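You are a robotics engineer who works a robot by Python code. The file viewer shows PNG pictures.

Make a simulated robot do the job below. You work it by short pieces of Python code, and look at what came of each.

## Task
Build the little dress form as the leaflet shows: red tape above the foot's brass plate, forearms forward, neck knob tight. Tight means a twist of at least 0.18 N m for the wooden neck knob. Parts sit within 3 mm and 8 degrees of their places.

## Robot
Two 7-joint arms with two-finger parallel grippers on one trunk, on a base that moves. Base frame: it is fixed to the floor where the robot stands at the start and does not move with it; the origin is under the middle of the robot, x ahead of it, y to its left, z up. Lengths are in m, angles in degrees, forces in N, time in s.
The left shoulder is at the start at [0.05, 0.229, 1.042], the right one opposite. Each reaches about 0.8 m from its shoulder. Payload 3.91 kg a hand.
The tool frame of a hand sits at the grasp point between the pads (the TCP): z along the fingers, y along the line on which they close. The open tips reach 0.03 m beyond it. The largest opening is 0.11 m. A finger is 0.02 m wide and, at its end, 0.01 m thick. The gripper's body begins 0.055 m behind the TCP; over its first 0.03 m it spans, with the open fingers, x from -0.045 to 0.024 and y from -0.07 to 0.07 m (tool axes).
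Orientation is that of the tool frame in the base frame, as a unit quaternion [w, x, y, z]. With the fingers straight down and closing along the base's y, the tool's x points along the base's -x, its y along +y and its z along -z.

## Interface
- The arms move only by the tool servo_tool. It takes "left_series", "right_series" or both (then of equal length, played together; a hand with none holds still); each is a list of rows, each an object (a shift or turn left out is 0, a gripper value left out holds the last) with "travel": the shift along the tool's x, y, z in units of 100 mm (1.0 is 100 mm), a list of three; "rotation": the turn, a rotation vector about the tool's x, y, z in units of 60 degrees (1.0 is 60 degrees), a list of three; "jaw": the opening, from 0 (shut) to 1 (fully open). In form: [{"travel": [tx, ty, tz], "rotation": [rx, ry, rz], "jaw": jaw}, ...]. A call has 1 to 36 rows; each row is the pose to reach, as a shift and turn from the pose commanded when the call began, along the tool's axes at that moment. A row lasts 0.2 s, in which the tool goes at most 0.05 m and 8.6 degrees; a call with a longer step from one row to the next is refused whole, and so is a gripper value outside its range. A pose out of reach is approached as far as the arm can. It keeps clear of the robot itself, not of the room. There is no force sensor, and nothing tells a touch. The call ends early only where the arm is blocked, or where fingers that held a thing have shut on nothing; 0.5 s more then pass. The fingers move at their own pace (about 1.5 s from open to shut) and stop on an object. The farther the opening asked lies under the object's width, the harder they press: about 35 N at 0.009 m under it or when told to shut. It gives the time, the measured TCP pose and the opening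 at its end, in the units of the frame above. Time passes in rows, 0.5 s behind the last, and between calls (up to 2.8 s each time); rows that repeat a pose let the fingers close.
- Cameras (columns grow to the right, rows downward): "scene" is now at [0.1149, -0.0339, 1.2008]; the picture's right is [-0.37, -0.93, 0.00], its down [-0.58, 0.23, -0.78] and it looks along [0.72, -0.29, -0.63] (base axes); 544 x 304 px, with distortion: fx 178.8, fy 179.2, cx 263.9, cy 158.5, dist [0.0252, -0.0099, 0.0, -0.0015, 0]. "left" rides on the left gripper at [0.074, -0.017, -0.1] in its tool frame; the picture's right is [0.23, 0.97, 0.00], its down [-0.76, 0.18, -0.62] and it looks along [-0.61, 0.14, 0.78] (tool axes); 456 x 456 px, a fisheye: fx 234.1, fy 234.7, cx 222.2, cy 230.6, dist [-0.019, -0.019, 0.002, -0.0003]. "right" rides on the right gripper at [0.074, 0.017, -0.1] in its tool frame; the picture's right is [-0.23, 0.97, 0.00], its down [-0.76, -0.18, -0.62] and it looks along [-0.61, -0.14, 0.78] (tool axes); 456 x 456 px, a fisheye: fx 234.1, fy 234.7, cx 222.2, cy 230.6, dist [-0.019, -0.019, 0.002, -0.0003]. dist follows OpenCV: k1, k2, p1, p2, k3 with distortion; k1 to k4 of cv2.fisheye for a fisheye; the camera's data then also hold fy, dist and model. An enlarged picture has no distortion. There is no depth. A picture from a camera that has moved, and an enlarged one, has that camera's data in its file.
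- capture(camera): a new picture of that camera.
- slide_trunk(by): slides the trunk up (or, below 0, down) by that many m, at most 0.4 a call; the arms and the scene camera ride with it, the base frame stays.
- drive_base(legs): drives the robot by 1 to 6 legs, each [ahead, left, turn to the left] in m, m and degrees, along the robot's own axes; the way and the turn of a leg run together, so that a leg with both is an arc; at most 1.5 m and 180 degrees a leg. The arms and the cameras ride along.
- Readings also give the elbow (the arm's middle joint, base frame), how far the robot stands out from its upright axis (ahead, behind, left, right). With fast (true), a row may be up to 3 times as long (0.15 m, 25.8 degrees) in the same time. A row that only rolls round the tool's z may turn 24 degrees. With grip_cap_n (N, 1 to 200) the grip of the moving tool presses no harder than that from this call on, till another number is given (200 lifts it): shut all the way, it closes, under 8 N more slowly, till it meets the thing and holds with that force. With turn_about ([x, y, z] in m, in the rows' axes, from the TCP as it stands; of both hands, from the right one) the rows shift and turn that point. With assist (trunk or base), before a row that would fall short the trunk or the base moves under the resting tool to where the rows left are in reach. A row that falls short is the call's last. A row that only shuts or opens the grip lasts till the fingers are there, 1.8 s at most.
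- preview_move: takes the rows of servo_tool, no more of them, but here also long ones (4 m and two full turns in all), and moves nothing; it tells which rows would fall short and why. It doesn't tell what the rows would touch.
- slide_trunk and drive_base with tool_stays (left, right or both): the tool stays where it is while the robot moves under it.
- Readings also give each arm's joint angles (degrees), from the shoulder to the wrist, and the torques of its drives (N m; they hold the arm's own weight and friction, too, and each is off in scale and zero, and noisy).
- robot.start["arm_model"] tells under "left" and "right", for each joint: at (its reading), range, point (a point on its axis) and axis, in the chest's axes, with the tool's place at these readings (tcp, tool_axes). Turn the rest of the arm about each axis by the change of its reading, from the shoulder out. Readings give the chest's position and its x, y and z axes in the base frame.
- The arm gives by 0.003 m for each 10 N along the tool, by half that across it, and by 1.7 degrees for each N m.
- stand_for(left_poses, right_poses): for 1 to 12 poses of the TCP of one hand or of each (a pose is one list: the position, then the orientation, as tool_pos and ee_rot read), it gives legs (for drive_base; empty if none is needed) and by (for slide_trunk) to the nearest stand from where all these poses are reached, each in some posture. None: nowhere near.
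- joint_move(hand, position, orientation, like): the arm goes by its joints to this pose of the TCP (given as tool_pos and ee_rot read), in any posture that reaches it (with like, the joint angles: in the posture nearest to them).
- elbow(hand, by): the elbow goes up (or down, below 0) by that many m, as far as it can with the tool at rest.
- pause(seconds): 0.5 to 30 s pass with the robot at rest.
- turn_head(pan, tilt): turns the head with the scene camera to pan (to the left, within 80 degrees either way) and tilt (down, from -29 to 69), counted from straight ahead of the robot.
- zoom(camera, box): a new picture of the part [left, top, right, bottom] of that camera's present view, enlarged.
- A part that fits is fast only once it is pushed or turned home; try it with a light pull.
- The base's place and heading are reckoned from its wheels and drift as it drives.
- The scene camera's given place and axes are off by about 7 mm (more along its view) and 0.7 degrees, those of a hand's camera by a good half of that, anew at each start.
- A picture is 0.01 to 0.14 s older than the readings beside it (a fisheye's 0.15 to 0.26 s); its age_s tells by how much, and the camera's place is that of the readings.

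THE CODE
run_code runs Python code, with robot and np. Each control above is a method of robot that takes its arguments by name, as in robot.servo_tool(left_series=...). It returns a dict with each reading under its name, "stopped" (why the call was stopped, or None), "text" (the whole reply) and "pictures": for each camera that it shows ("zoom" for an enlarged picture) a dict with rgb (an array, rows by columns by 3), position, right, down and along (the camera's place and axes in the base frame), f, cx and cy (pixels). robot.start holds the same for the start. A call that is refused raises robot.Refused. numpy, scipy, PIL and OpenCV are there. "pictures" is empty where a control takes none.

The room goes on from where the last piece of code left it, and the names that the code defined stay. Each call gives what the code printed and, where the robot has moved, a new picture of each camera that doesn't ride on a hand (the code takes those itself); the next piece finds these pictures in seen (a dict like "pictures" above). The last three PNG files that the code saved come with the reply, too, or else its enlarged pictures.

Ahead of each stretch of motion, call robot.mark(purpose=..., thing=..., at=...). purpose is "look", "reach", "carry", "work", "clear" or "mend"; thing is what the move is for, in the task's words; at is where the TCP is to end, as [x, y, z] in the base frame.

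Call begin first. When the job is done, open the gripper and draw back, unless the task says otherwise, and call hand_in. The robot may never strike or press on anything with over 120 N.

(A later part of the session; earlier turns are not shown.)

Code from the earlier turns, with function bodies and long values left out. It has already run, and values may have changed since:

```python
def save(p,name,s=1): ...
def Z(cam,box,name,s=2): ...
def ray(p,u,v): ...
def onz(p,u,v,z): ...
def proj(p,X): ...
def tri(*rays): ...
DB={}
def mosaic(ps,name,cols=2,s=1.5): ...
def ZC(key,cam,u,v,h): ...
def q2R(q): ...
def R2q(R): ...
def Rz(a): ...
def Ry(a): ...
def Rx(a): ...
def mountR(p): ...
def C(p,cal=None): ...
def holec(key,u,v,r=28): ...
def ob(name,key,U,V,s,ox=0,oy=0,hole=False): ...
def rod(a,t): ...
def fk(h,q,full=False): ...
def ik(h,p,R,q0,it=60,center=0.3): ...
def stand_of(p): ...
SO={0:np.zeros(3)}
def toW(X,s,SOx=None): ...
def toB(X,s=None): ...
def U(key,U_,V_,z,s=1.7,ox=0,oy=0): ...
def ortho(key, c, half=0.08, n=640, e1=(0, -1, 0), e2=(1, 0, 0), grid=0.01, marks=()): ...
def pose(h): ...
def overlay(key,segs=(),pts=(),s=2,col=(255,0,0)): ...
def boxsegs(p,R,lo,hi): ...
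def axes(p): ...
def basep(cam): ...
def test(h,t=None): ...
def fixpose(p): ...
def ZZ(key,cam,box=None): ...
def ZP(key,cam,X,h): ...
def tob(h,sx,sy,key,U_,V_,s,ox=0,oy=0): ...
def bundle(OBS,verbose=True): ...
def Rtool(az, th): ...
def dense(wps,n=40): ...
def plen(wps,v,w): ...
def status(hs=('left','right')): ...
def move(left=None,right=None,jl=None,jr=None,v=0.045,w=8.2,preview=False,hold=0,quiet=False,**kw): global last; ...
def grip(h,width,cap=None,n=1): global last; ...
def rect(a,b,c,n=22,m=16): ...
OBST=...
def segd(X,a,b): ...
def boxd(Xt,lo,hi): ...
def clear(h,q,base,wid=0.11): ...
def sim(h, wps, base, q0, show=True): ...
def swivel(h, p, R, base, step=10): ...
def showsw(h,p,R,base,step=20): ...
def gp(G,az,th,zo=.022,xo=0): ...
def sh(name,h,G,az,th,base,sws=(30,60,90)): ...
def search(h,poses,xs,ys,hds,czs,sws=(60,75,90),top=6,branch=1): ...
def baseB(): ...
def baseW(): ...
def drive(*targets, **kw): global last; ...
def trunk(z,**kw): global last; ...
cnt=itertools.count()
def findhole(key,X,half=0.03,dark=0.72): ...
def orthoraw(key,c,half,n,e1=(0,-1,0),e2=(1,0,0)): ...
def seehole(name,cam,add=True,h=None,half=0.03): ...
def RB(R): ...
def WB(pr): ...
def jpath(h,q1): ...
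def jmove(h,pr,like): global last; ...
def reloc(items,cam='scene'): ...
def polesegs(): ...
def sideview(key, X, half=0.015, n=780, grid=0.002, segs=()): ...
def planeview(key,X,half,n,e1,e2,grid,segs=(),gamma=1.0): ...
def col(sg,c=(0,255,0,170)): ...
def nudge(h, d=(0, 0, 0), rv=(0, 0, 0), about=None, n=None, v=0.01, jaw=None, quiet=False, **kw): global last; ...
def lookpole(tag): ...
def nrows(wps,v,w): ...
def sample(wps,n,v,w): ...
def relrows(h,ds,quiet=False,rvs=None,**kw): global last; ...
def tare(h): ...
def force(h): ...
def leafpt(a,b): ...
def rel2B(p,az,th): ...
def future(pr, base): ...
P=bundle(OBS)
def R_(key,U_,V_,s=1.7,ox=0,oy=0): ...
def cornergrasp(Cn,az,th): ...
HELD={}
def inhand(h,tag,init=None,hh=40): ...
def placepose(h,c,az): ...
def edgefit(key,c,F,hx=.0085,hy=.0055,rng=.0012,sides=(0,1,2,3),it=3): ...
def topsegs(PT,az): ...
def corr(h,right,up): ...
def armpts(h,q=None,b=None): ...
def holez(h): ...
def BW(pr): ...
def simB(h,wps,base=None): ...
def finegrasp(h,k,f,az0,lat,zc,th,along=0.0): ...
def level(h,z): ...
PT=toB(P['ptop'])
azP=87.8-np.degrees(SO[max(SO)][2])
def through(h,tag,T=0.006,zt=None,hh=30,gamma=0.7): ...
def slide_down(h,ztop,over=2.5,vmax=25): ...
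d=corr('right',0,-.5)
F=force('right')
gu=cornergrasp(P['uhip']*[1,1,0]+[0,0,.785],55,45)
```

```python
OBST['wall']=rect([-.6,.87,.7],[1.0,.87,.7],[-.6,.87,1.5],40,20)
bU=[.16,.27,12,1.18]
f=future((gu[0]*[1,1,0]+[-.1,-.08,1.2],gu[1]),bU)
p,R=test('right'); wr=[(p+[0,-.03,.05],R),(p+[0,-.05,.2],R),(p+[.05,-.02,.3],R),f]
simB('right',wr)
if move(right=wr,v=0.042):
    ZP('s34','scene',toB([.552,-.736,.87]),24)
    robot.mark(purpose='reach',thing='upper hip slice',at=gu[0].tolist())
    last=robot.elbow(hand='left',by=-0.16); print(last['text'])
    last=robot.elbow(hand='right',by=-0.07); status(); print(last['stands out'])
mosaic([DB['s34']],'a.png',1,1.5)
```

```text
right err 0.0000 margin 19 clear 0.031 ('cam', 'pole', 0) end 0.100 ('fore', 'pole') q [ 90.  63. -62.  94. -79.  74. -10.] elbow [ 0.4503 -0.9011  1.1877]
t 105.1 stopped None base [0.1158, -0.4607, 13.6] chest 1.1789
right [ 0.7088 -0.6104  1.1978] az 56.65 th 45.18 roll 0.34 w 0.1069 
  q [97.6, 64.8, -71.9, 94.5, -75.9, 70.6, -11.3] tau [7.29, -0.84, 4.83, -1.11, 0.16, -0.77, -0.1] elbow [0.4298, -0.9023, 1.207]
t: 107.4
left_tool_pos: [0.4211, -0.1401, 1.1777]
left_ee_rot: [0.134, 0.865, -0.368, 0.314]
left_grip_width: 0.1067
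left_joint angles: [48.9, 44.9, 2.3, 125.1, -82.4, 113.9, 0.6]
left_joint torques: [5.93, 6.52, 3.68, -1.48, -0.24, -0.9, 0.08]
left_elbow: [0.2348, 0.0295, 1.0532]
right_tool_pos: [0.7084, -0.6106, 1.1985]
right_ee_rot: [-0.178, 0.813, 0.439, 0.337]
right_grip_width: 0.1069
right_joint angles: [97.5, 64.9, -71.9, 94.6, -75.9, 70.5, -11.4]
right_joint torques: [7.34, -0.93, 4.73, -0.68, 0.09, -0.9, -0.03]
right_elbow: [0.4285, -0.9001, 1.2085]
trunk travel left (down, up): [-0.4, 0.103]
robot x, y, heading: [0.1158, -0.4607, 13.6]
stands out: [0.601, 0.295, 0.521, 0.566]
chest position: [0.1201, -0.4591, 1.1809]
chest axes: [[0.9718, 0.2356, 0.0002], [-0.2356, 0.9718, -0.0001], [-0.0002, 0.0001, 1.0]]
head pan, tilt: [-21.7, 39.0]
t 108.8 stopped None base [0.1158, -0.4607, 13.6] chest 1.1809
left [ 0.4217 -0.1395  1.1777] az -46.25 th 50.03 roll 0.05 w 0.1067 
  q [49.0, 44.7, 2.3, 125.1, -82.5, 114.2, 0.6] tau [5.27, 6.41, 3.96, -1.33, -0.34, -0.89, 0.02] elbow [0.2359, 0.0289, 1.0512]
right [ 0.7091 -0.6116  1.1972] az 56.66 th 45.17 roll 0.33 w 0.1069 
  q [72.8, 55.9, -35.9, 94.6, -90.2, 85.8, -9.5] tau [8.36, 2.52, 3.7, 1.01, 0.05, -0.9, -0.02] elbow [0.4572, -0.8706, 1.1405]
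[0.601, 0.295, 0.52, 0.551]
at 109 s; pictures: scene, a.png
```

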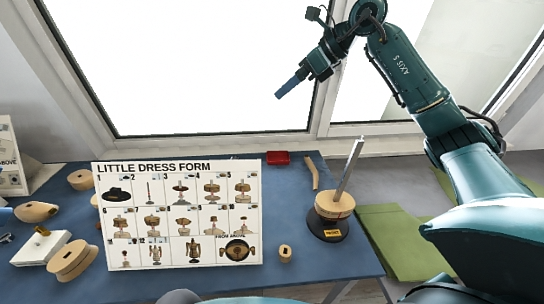

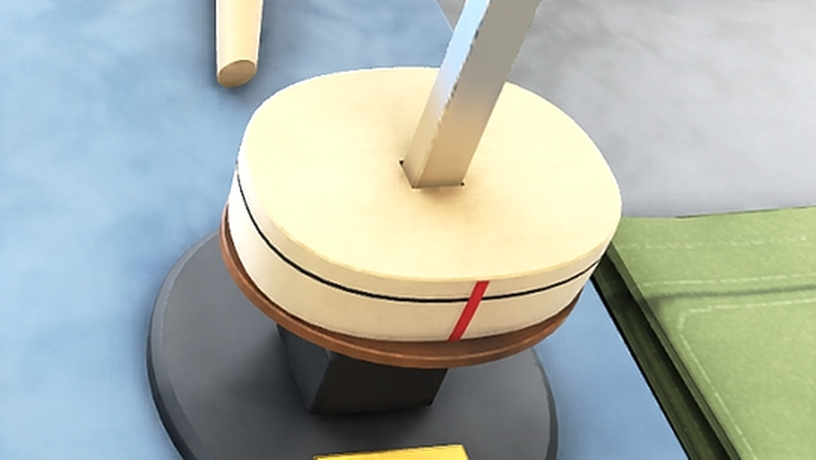

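```python
def simdrive(*ts):
    b=baseW(); pts=[b[:3]]+[np.array(t[:3],float) for t in ts]; out={}
    for h in('left','right'):
        out[h]=min(clear(h,last[h+'_joint angles'],np.r_[a+(c-a)*t,b[3]]) for a,c in zip(pts[:-1],pts[1:]) for t in np.linspace(0,1,12)); print(h,out[h])
    return min(o[0] for o in out.values())
path=[(.07,-.33,14),(.16,.26,12)]
if simdrive(*path)>0.04:
    drive(*path); status(['right']); reloc(['uhip','bust','shoulder','waist'])
    mosaic([ZZ('r35','right'),ZZ('l35','left')],'a.png',2,1.7)
```

```text
left (np.float64(0.06399113008413088), 'upper', 'wall')
right (np.float64(0.04472057152944138), 'fore', 'pole')
[[-0.02   0.15  -0.622]
 [ 0.22   0.555 -2.   ]] None -> [ 0.1586  0.2487 11.9223  1.1805]
t 115.8 stopped None base [0.1644, 0.2588, 10.9] chest 1.1805
right [0.7488 0.08   1.1975] az 54.21 th 45.25 roll 0.26 w 0.1069 
  q [73.0, 55.9, -36.1, 94.5, -90.2, 85.7, -9.5] tau [7.81, 2.17, 4.01, 0.87, 0.11, -0.93, -0.07] elbow [0.4863, -0.1668, 1.1417]
s_uhip_39 [0.8605 0.1824 0.8155] d [ 0.001  -0.0098] az 54.3 [11.1 17. ]
s_bust_40 [0.7297 0.0068 0.8296] d [ 0.0008 -0.0094] az 101.5 [11. 17.]
s_shoulder_41 [0.7161 0.2464 0.8274] d [ 0.001  -0.0097] az 77.9 [10.8 16.8]
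s_waist_42 [0.5233 0.012  0.8274] d [ 0.0008 -0.0095] az 157.8 [11.  17.1]
stand [-0.003  -0.0041  0.0185] [ 0.1574  0.2579 11.9597  1.1805]
at 116 s; pictures: scene, a.png
```

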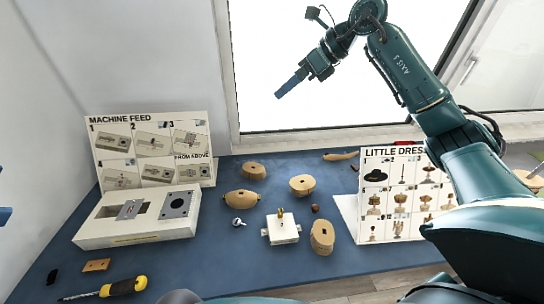

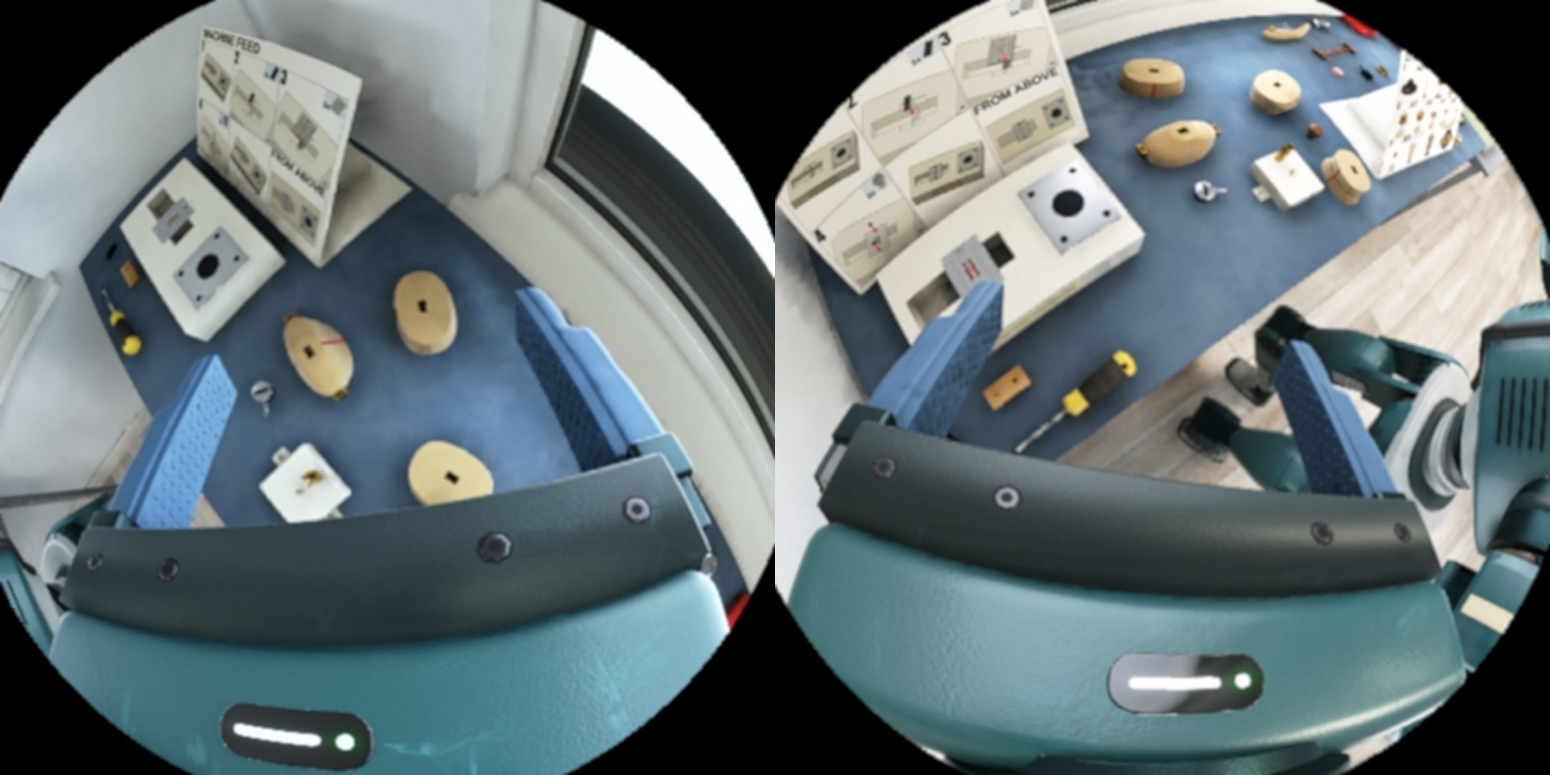

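```python
k,f=seehole('uhip','right',h=48); k2,f2=seehole('shoulder','right',h=50)
F1=Rz(54.3);F2=Rz(78); X=toB(P['uhip']); X2=toB(P['shoulder'])
ims=[ortho(k,f[0]*[1,1,0]+[0,0,.7803],.075,780,-F1[:,1],F1[:,0]),ortho(k2,f2[0]*[1,1,0]+[0,0,.7803],.075,780,-F2[:,1],F2[:,0])]; KSH=k2
ZP('s35_sh','scene',X2,20); ZP('l35_waist','left',toB(P['waist']),25); ZP('s35_waist','scene',toB(P['waist'])-[0,0,.02],24); ZP('s35_knob','scene',toB([.63,0,.8]),12)
Tg,Rg=cornergrasp(X*[1,1,0]+F1@[0,-.0025,0]+[0,0,.784],54.3,45)
wp=[(Tg+[-.02,-.02,.2],Rg),(Tg+[0,0,.055],Rg)]
q,e,m,c=simB('right',wp+[(Tg,Rg)])
robot.mark(purpose='reach',thing='upper hip slice',at=Tg.tolist())
if c[0]>0.02 and e<.002:
    move(right=wp,v=0.04); print(clear('right',last['right_joint angles'],baseW()))
    k,f=seehole('uhip','right',h=45,add=False); ZP('r36w','right',f[0],100)
    ims+=[ortho('r36w',f[0]*[1,1,0]+[0,0,.7803],.075,780,-F1[:,1],F1[:,0]),ortho('r36w',f[0],.075,780,-F1[:,1],F1[:,0])]
mosaic(ims,'a.png',2,1)
```

```text
r_uhip_43 [0.86   0.1805 0.8155] d [-0.0004 -0.0019] az 54.8 [11.  16.9]
r_shoulder_44 [0.7158 0.2445 0.8274] d [-0.0003 -0.002 ] az 77.9 [10.8 16.7]
right err 0.0000 margin 33 clear 0.020 ('fore', 'leaf', 7) end 0.032 ('fore', 'leaf') q [ 53.  30. -59.  51. -89.  40. -45.] elbow [ 0.5052 -0.0466  1.0221]
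at 116 s; pictures: a.png
```

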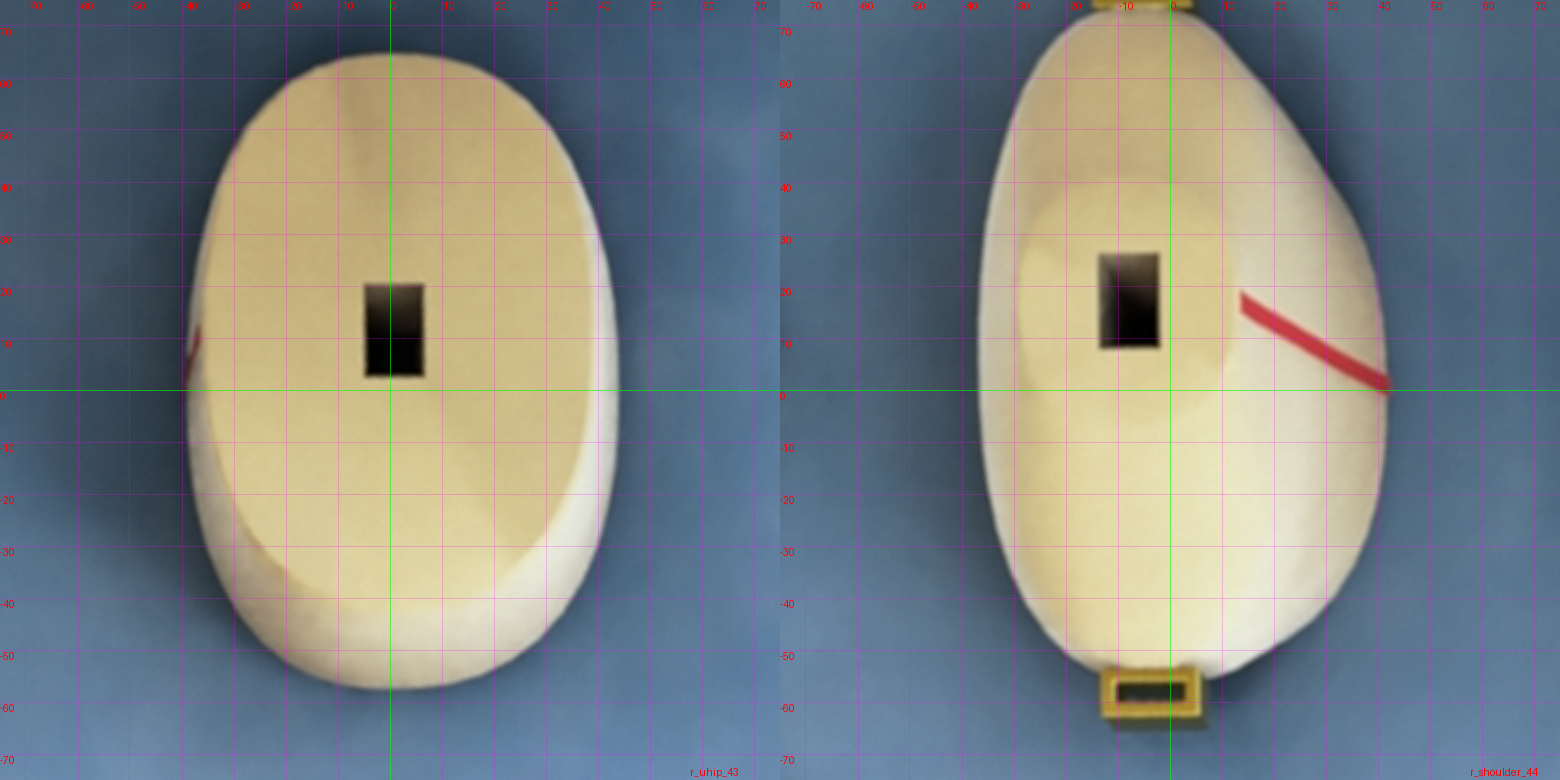

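```python
wp=[(Tg+[-.03,.0,.3],Rg),(Tg+[-.005,0,.16],Rg),(Tg+[0,0,.055],Rg)]
q,e,m,c=simB('right',wp+[(Tg,Rg)])
if c[0]>0.02 and e<.002:
    move(right=wp,v=0.04); print(clear('right',last['right_joint angles'],baseW()))
    k,f=seehole('uhip','right',h=45,add=False); ZP('r36w','right',f[0],100)
    mosaic([ZZ('r36','right'),ortho('r36w',f[0],.075,456,-F1[:,1],F1[:,0])],'a.png',2,1.7)
```

```text
right err 0.0000 margin 32 clear 0.023 ('fore', 'leaf', 9) end 0.031 ('fore', 'leaf') q [ 54.  30. -61.  51. -88.  40. -46.] elbow [ 0.5064 -0.0476  1.0247]
t 118.5 stopped None base [0.1644, 0.259, 10.9] chest 1.1805
right [0.8535 0.1707 0.8662] az 54.29 th 44.76 roll -0.17 w 0.1069 
  q [51.1, 32.0, -48.2, 60.3, -101.7, 49.3, -36.3] tau [10.0, 2.38, 3.21, 4.15, 0.17, -0.82, 0.0] elbow [0.5032, -0.0606, 1.0242]
(np.float64(0.028646621227757227), 'fore', 'leaf')
r_uhip_45 [0.859  0.1815 0.8155] d [-0.0015 -0.001 ] az 54.2 [10.7 16.9]
at 119 s; pictures: scene, a.png
```

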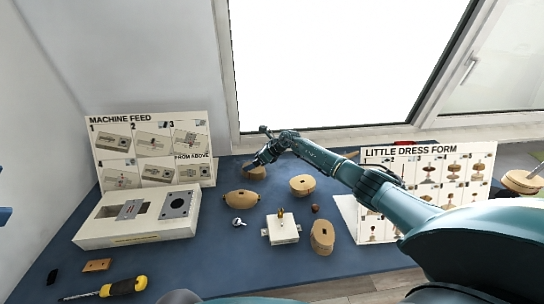

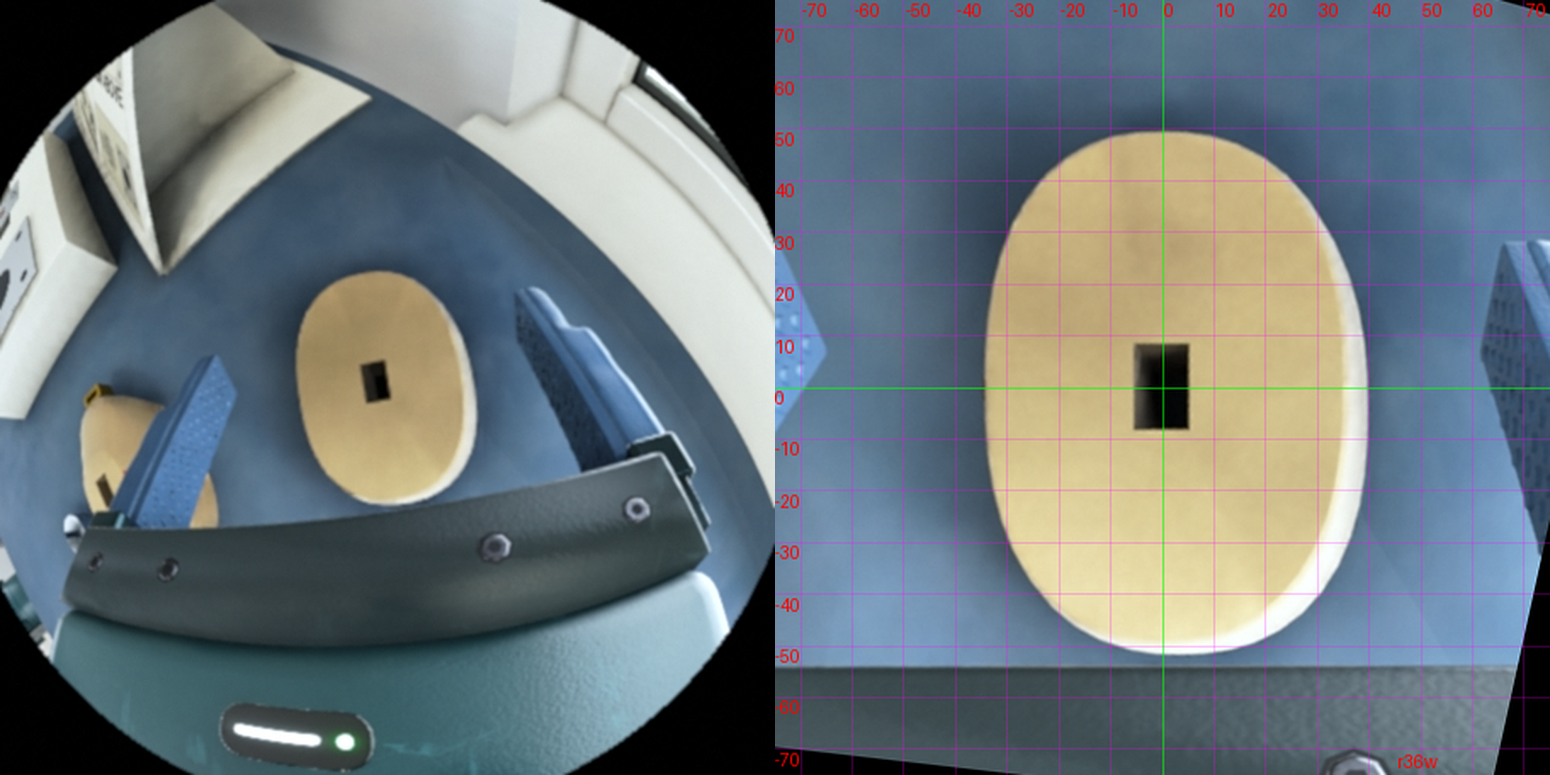

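```python
(Tg,Rg),cF=finegrasp('right',k,f,55,-.002,.786,45)
move(right=[(Tg,Rg)],v=0.02)
k0=inhand('right','uhip0',cF); ZZ('r37','right')
grip('right',0.0,cap=25)
k1=inhand('right','uhip1',level('right',.8155)); ZZ('r38','right')
robot.mark(purpose='carry',thing='upper hip slice',at=[.552,-.75,.94])
move(right=[(Tg+[0,0,.05],Rg)],v=0.025)
k2=inhand('right','uhip2'); ZZ('r39','right')
mosaic([DB['r37'],DB['r38'],DB['r39'],DB[k0],DB[k1],DB[k2]],'a.png',3,1.15)
mosaic(through('right','u0',.0355,zt=holez('right')[2]-.0355),'b.png',2,1)
```

```text
hole [0.8589 0.1816 0.8155] 54.45853988769583 [16.7794 10.7544] 0.013363249094010038
t 119.8 stopped None base [0.1644, 0.259, 10.9] chest 1.1805
right [0.8525 0.1685 0.8157] az 54.36 th 45.22 roll 0.15 w 0.1069 
  q [48.6, 28.4, -48.0, 52.4, -99.4, 45.1, -44.3] tau [9.76, 3.05, 2.95, 4.23, 0.25, -0.58, 0.01] elbow [0.4995, -0.0493, 1.0051]
r_in_uhip0 tool mm [10.06 -2.16 10.29] shift [-0.01 -0.26  0.  ] turn 0.09 size [16.99 10.95] res 0.005 up [0. 0. 1.]
t 121.5 stopped None base [0.1644, 0.259, 10.9] chest 1.1805
right [0.8523 0.1684 0.8158] az 54.34 th 45.31 roll 0.18 w 0.0799 
  q [48.6, 28.5, -48.0, 52.4, -99.4, 45.2, -44.3] tau [10.07, 2.31, 2.96, 4.03, 0.26, -0.67, -0.05] elbow [0.499, -0.047, 1.0035]
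r_in_uhip1 tool mm [10.1  -2.3  10.48] shift [0.16 0.14 0.  ] turn -0.03 size [17.02 10.97] res 0.005 up [0. 0. 1.]
t 123.1 stopped None base [0.1644, 0.259, 10.9] chest 1.1805
right [0.8532 0.1699 0.8632] az 54.33 th 44.86 roll -0.02 w 0.0799 
  q [51.0, 32.1, -48.6, 60.1, -101.4, 48.7, -36.6] tau [10.77, 2.33, 3.66, 3.91, 0.25, -0.78, -0.02] elbow [0.502, -0.0645, 1.021]
r_in_uhip2 tool mm [10.12 -2.3  10.5 ] shift [0.03 0.   0.  ] turn 0.08 size [17.03 10.97] res 0.007 up [-0.0017 -0.0084  1.    ]
hole top [0.8599 0.1831 0.863 ] gap -0.0 mm az 54.57 up [-0.0017 -0.0084  1.    ]
at 123 s; pictures: scene, a.png, b.png
```

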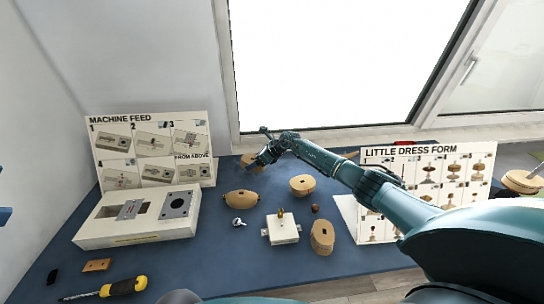

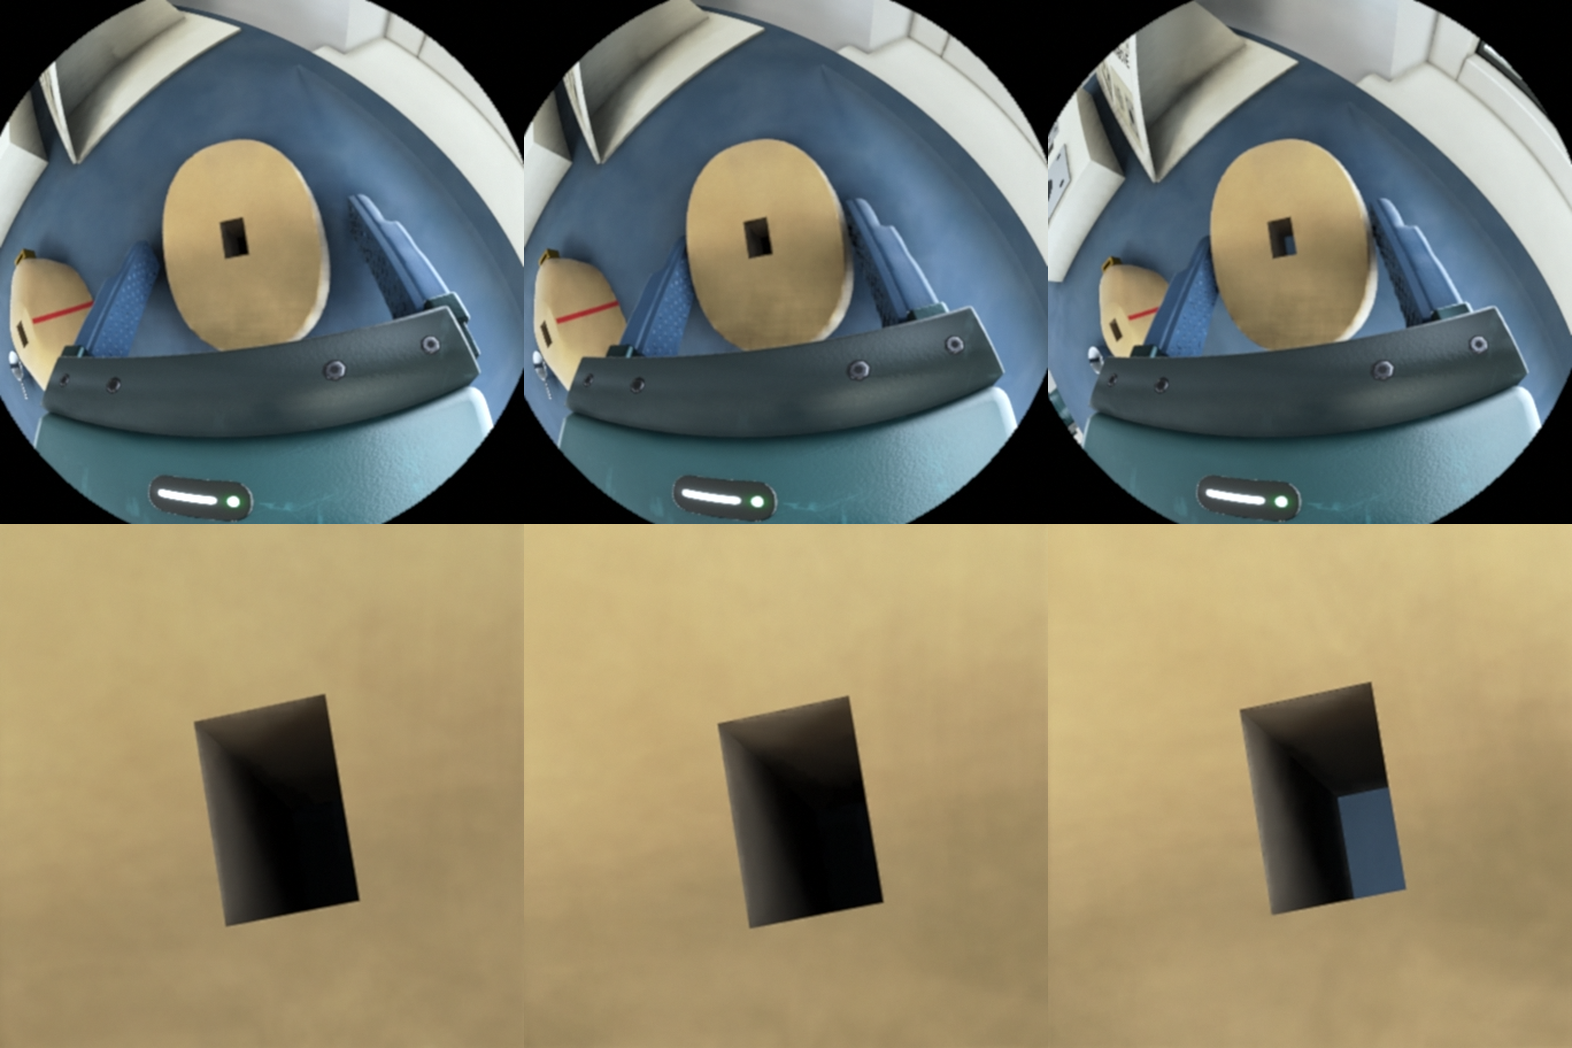

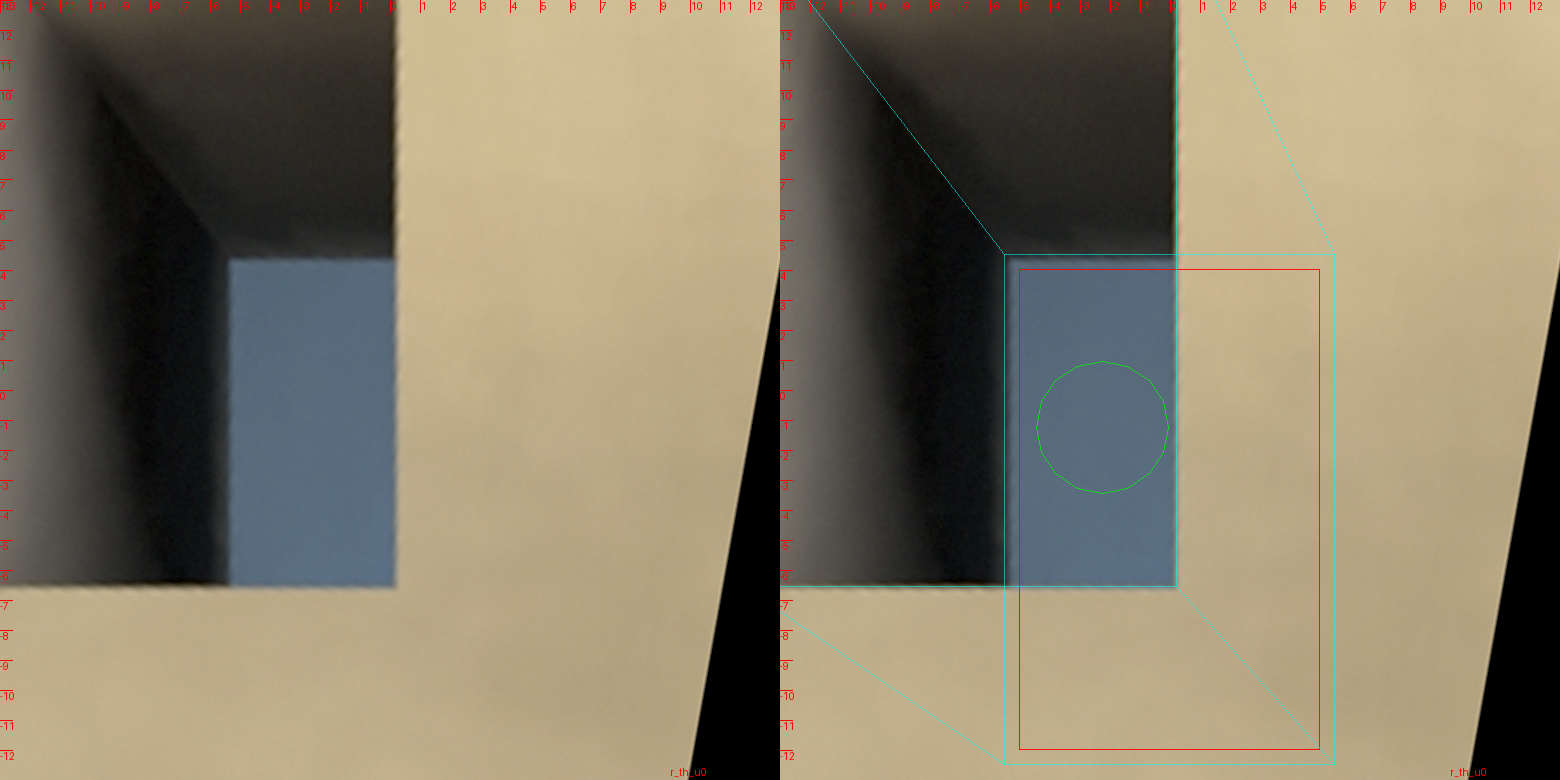

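```python
bR=[.09,-.49,2,1.18]
P['ptop']=np.array([.5518,-.736,1.1147])
f=future(placepose('right',[.55,-.73,1.205],87.8),bR)
wp=[(Tg+[-.005,0,.16],Rg),(Tg+[-.05,-.01,.33],Rg),f]
q,e,m,c=simB('right',wp)
def findtop(h2=None):
    global PT
    PT=toB(P['ptop']); ks=['s_top%d'%next(cnt)]; ZP(ks[0],'scene',PT,10)
    if h2: ks.append(h2[0]+'_top%d'%next(cnt)); ZP(ks[1],h2,PT,22)
    return [sideview(k,PT,.02,grid=.002,segs=topsegs(PT,azP)) for k in ks]
if c[0]>.02 and e<.002 and move(right=wp,v=0.042):
    if simdrive((.09,-.2,5),bR)>0.03:
        drive((.09,-.2,5),bR[:3]); status(['right']); reloc(['neck','waist']); azP=87.8-np.degrees(SO[max(SO)][2])
        inhand('right','uhip3')
        mosaic(findtop('left'),'a.png',2,1)
```

```text
right err 0.0000 margin 21 clear 0.026 ('fore', 'leaf', 1) end 0.154 ('upper', 'leaf') q [ 87.  63. -56.  90. -54.  94. -47.] elbow [ 0.4601 -0.1878  1.1838]
t 126.5 stopped None base [0.1644, 0.259, 10.9] chest 1.1808
right [0.6611 0.0778 1.206 ] az 96.65 th 45.25 roll 0.01 w 0.0799 
  q [72.0, 55.6, -31.3, 90.5, -63.9, 103.6, -41.4] tau [8.24, 1.74, 3.6, 0.54, 0.37, -0.74, -0.01] elbow [0.4819, -0.1679, 1.1411]
left (np.float64(0.06623388252585885), 'upper', 'wall')
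right (np.float64(0.0840907183907603), 'body', 'pole')
[[-0.134 -0.443 -6.96 ]
 [-0.018 -0.289 -3.   ]] None -> [ 0.0879 -0.4833  1.6597  1.1812]
t 133.7 stopped None base [0.0796, -0.4842, 0.6] chest 1.1812
right [ 0.5375 -0.749   1.2061] az 86.05 th 45.25 roll 0.07 w 0.0799 
  q [72.0, 55.6, -31.4, 90.5, -63.9, 103.6, -41.4] tau [8.17, 2.1, 3.55, 0.95, 0.39, -0.82, -0.04] elbow [0.319, -0.9603, 1.1402]
s_neck_46 [ 0.4559 -0.5654  0.8053] d [-0.0023  0.0081] az 159.8 [10.8 16.9]
s_waist_47 not found
stand [-0.0005 -0.0122  0.0185] [ 0.0904 -0.4914  1.6597  1.1812]
r_in_uhip3 tool mm [10.13 -2.31 10.5 ] shift [0.   0.01 0.  ] turn -0.09 size [16.99 10.95] res 0.007 up [ 0.0019 -0.0011  1.    ]
at 134 s; pictures: scene, a.png
```

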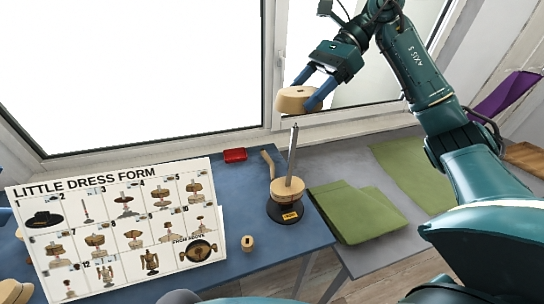

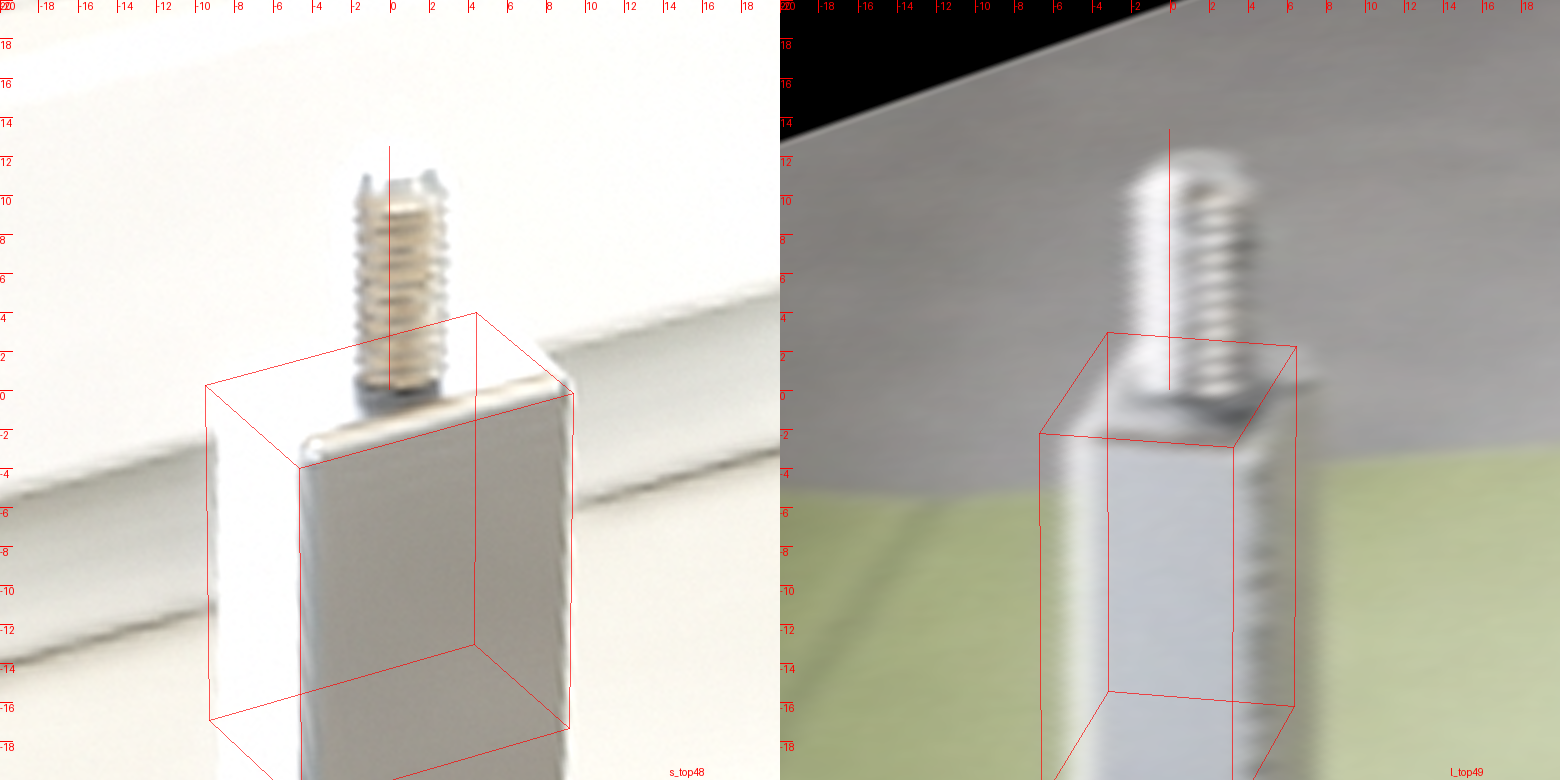

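```python
T=.036; PT2=PT+[-.0005,0,0]
move(right=[placepose('right',PT2+[0,0,T+.024],azP),placepose('right',PT2+[0,0,T+.004],azP)],v=0.015); tare('right')
mosaic(through('right','u1',T),'a.png',2,1)
```

```text
t 135.3 stopped None base [0.0796, -0.4845, 0.6] chest 1.1812
right [ 0.5396 -0.7482  1.1551] az 86.65 th 45.27 roll 0.09 w 0.0799 
  q [63.4, 58.1, -31.1, 94.0, -65.1, 98.4, -46.5] tau [8.04, 3.03, 3.89, 0.66, 0.47, -0.68, -0.08] elbow [0.2984, -0.9638, 1.1178]
hole top [ 0.5382 -0.7335  1.1548] gap 4.1 mm az 86.80 up [ 0.0015 -0.0007  1.    ]
at 135 s; pictures: scene, a.png
```

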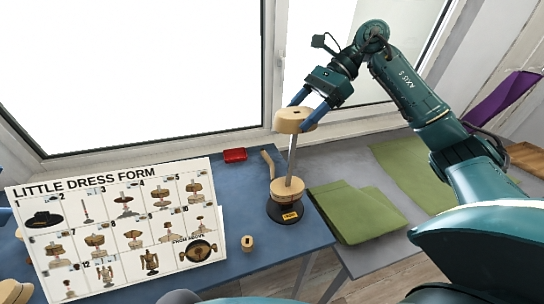

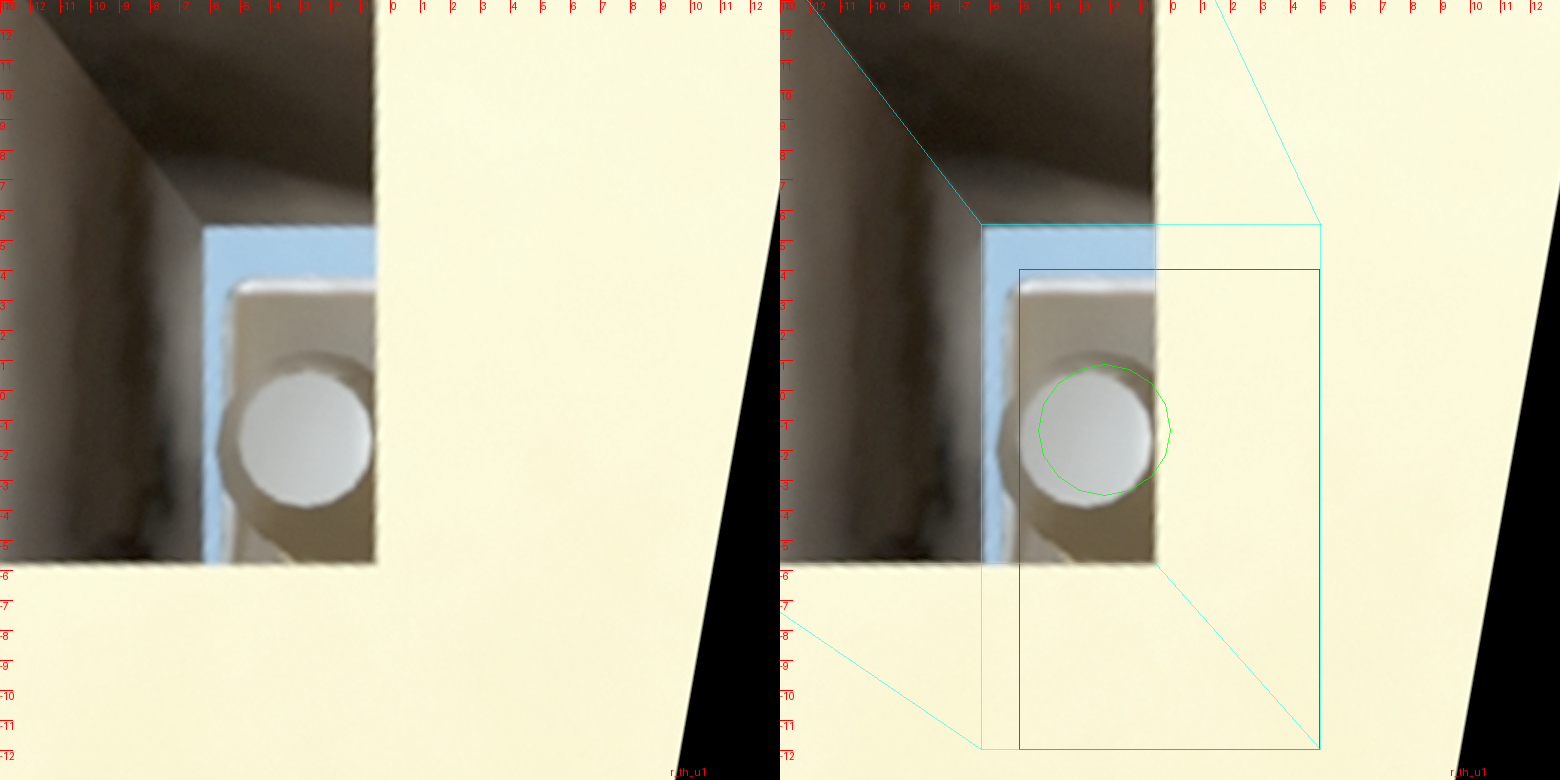

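```python
def thread(h,r,u,T,zbelow):
    d=corr(h,r,u); z0=holez(h)[2]
    relrows(h,[d+[0,0,-z] for z in(1.5,4.5,9,16)],quiet=True); F=force(h); z1=holez(h)[2]; print('went down %.1f'%((z0-z1)*1000))
    if abs(F[2])<2.5 and z0-z1>.0135:
        slide_down(h,zbelow+T); return True
    return False
ok=thread('right',-.6,-.2,T,.8998)
mosaic([ZP('r40z','right',holez('right'),70),ZP('s40','scene',toB([.552,-.736,.90]),28)],'a.png',2,1.5)
```

```text
pushes with [-0.3 -0.1  0.1]
went down 16.8
travel 202.1702136967226 lateral to socket axis [1.6158 1.426 ]
t 139.2 stopped None base [0.0795, -0.4845, 0.6] chest 1.1813
right [ 0.5401 -0.7498  0.9353] az 86.67 th 45.13 roll -0.10 w 0.0799 
  q [34.6, 59.6, -34.9, 93.5, -73.0, 77.0, -69.1] tau [6.13, 5.89, 3.38, 1.52, 0.11, -0.51, -0.27] elbow [0.2464, -0.9693, 1.0536]
  moved mm [   1.8   -0.5 -203. ]
  pushes with [-2.2 -2.4 -0.5]
hole top [ 0.5387 -0.7351  0.935 ]
at 139 s; pictures: scene, a.png
```

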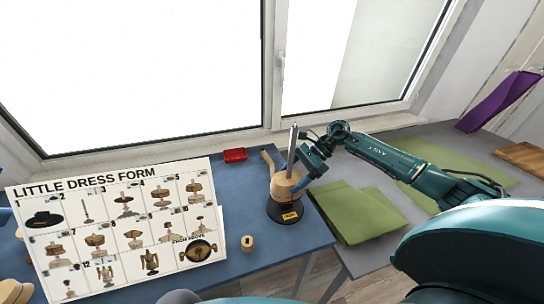

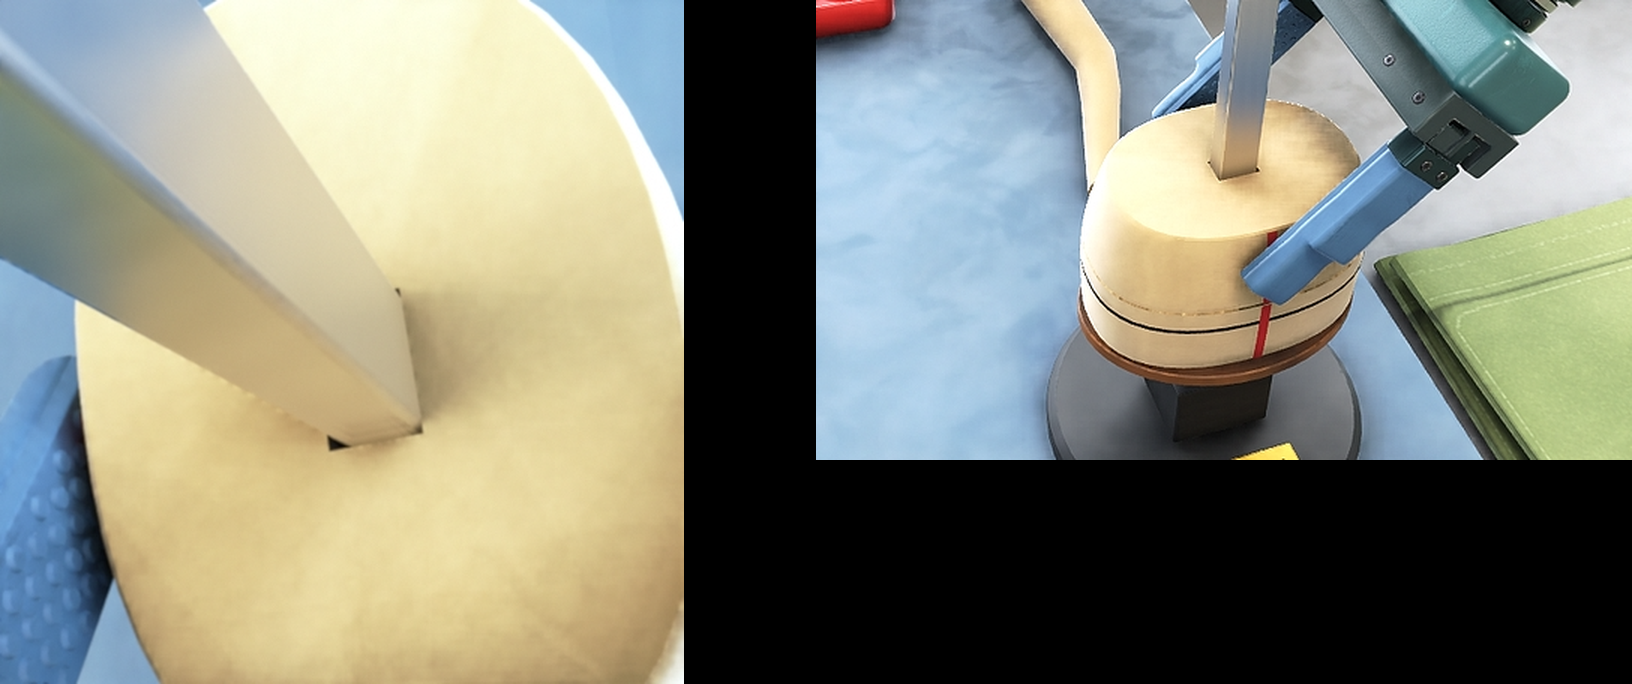

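```python
robot.mark(purpose='clear',thing='upper hip slice',at=[.54,-.8,1.2])
grip('right',0.102)
gw=cornergrasp(P['waist']*[1,1,0]+[0,0,.80],-21,45); gb=cornergrasp(P['bust']*[1,1,0]+[0,0,.795],-77.5,45)
search('right',[gw,(gw[0]+[0,0,.1],gw[1])],[-.15,-.05,.05,.15],[.1,.2,.3],[-60,-45,-30,-15],[1.06,1.18],sws=(60,75,90),top=10)
for base in([.05,.25,-45,1.18],[.15,.25,-45,1.18],[.05,.2,-45,1.06],[-.05,.2,-30,1.1]): sh('bust','left',P['bust']*[1,1,0]+[0,0,.81],-77.5,45,base,(60,))
```

```text
t 140.1 stopped None base [0.0796, -0.4845, 0.6] chest 1.1811
right [ 0.5405 -0.7484  0.9345] az 86.68 th 45.29 roll 0.37 w 0.1017 
  q [34.3, 59.7, -34.9, 93.8, -73.3, 76.6, -69.3] tau [6.22, 7.24, 4.33, 2.73, 0.52, -0.45, -0.07] elbow [0.2431, -0.9726, 1.0525]
28
     (-0.15, 0.3, -15, 1.06)
     (90, [81.0, 14.0, -93.0, 59.0, -136.0, 57.0, 67.0], 0.056, ('body', 'table'))
     (90, [90.0, 15.0, -90.0, 62.0, -128.0, 65.0, 62.0], 0.131, ('body', 'leaf'))
24
     (-0.05, 0.3, -30, 1.06)
     (90, [81.0, 7.0, -95.0, 74.0, -140.0, 62.0, 73.0], 0.056, ('body', 'table'))
     (90, [90.0, 8.0, -90.0, 77.0, -130.0, 69.0, 67.0], 0.131, ('body', 'leaf'))
24
     (-0.15, 0.2, -15, 1.06)
     (90, [81.0, 1.0, -94.0, 54.0, -138.0, 63.0, 74.0], 0.056, ('body', 'table'))
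     (90, [90.0, 3.0, -90.0, 58.0, -131.0, 70.0, 69.0], 0.131, ('body', 'leaf'))
22
     (0.05, 0.3, -45, 1.06)
     (90, [81.0, 2.0, -98.0, 87.0, -142.0, 64.0, 76.0], 0.056, ('body', 'table'))
     (90, [90.0, 3.0, -90.0, 90.0, -131.0, 71.0, 70.0], 0.131, ('body', 'leaf'))
21
     (-0.05, 0.1, -15, 1.06)
     (90, [81.0, -1.0, -97.0, 79.0, -143.0, 81.0, 94.0], 0.056, ('body', 'table'))
     (90, [90.0, 0.0, -90.0, 82.0, -135.0, 88.0, 88.0], 0.131, ('body', 'leaf'))
20
     (-0.15, 0.3, -15, 1.18)
     (90, [69.0, 6.0, -96.0, 42.0, -144.0, 44.0, 71.0], 0.056, ('body', 'table'))
     (90, [79.0, 13.0, -93.0, 57.0, -138.0, 55.0, 68.0], 0.131, ('body', 'leaf'))
20
     (-0.05, 0.3, -15, 1.06)
     (90, [80.0, 30.0, -94.0, 92.0, -144.0, 69.0, 81.0], 0.056, ('body', 'table'))
     (90, [90.0, 31.0, -90.0, 95.0, -133.0, 76.0, 75.0], 0.131, ('body', 'leaf'))
20
     (-0.05, 0.2, -15, 1.06)
     (90, [81.0, 15.0, -96.0, 89.0, -144.0, 77.0, 89.0], 0.056, ('body', 'table'))
     (90, [90.0, 16.0, -90.0, 91.0, -134.0, 84.0, 83.0], 0.131, ('body', 'leaf'))
20
     (0.15, 0.3, -60, 1.06)
     (90, [81.0, -0.0, -100.0, 100.0, -144.0, 65.0, 76.0], 0.056, ('body', 'table'))
     (90, [90.0, 0.0, -90.0, 103.0, -132.0, 72.0, 70.0], 0.131, ('body', 'leaf'))
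18
     (0.05, 0.2, -30, 1.06)
     (90, [81.0, 6.0, -99.0, 100.0, -146.0, 81.0, 93.0], 0.056, ('body', 'table'))
     (90, [90.0, 7.0, -90.0, 102.0, -135.0, 88.0, 87.0], 0.131, ('body', 'leaf'))
bust left [0.05, 0.25, -45, 1.18]
   60 [ 40.  40. -40.  63.  78. -44. 144.] m 28 clear 0.053 ('body', 'table')
   60 [  40.   40.  -40.   63. -102.   44.  -36.] m 61 clear 0.053 ('body', 'table')
bust left [0.15, 0.25, -45, 1.18]
   60 [ 27.  44. -37.  89.  57. -44. 169.] m 3 clear 0.053 ('body', 'table')
   60 [  27.   44.  -37.   89. -123.   44.  -11.] m 41 clear 0.053 ('body', 'table')
bust left [0.05, 0.2, -45, 1.06]
   60 [ 39.  53. -30.  82.  77. -58. 155.] m 17 clear 0.053 ('body', 'table')
   60 [  39.   53.  -30.   82. -103.   58.  -25.] m 57 clear 0.053 ('body', 'table')
bust left [-0.05, 0.2, -30, 1.1]
at 140 s; pictures: scene
```

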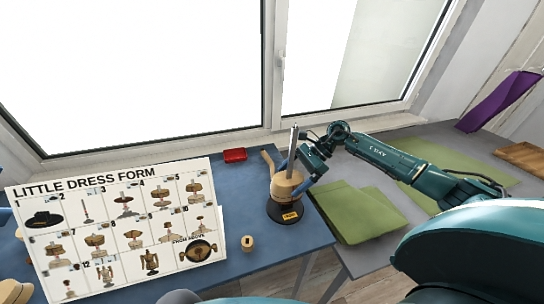

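```python
bW=[.02,.30,-37,1.06]
fr=future((gw[0]*[1,1,0]+[-.02,-.04,1.08],Rtool(-10,45)),bW); fl=future((gb[0]*[1,1,0]+[-.08,.10,1.08],gb[1]),bW)
p,R=test('right'); wr=[(p+[0,-.03,.05],R),(p+[0,-.05,.17],R),(p+[0,-.01,.28],Rtool(80,45)),fr]
qr,_,_,_=simB('right',wr); ql,_,_,_=simB('left',[fl]); print(fr[0],fl[0])
sim('right',[(gw[0]+[0,0,.1],gw[1]),gw],bW,qr); sim('left',[(gb[0]+[0,0,.1],gb[1]),gb],bW,ql)
move(right=wr,left=[fl],preview=True);
```

```text
right err 0.0000 margin 20 clear 0.030 ('cam', 'pole', 0) end 0.122 ('upper', 'pole') q [ 106.   18.  -82.   88. -108.   71.   48.] elbow [ 0.4384 -0.788   1.2645]
left err 0.0000 margin 12 clear 0.158 ('body', 'leaf', 4) end 0.162 ('body', 'leaf') q [ 83.  46. -49.  83. -95.  80.  -7.] elbow [ 0.3546 -0.0433  1.1669]
[ 0.6456 -0.4478  1.2011] [ 0.6799 -0.2357  1.2011]
right err 0.0000 margin 26 clear 0.055 ('body', 'table', 8) end 0.055 ('body', 'table') q [  88.    7. -106.   87. -138.   61.   84.] elbow [ 0.159  -0.1135  1.046 ]
left err 0.0000 margin 38 clear 0.050 ('body', 'table', 9) end 0.050 ('body', 'table') q [ 71.  25. -64.  41. -89.  50. -38.] elbow [0.4867 0.3778 0.9742]
16 rows: every row is in reach
at 140 s; pictures: scene
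```

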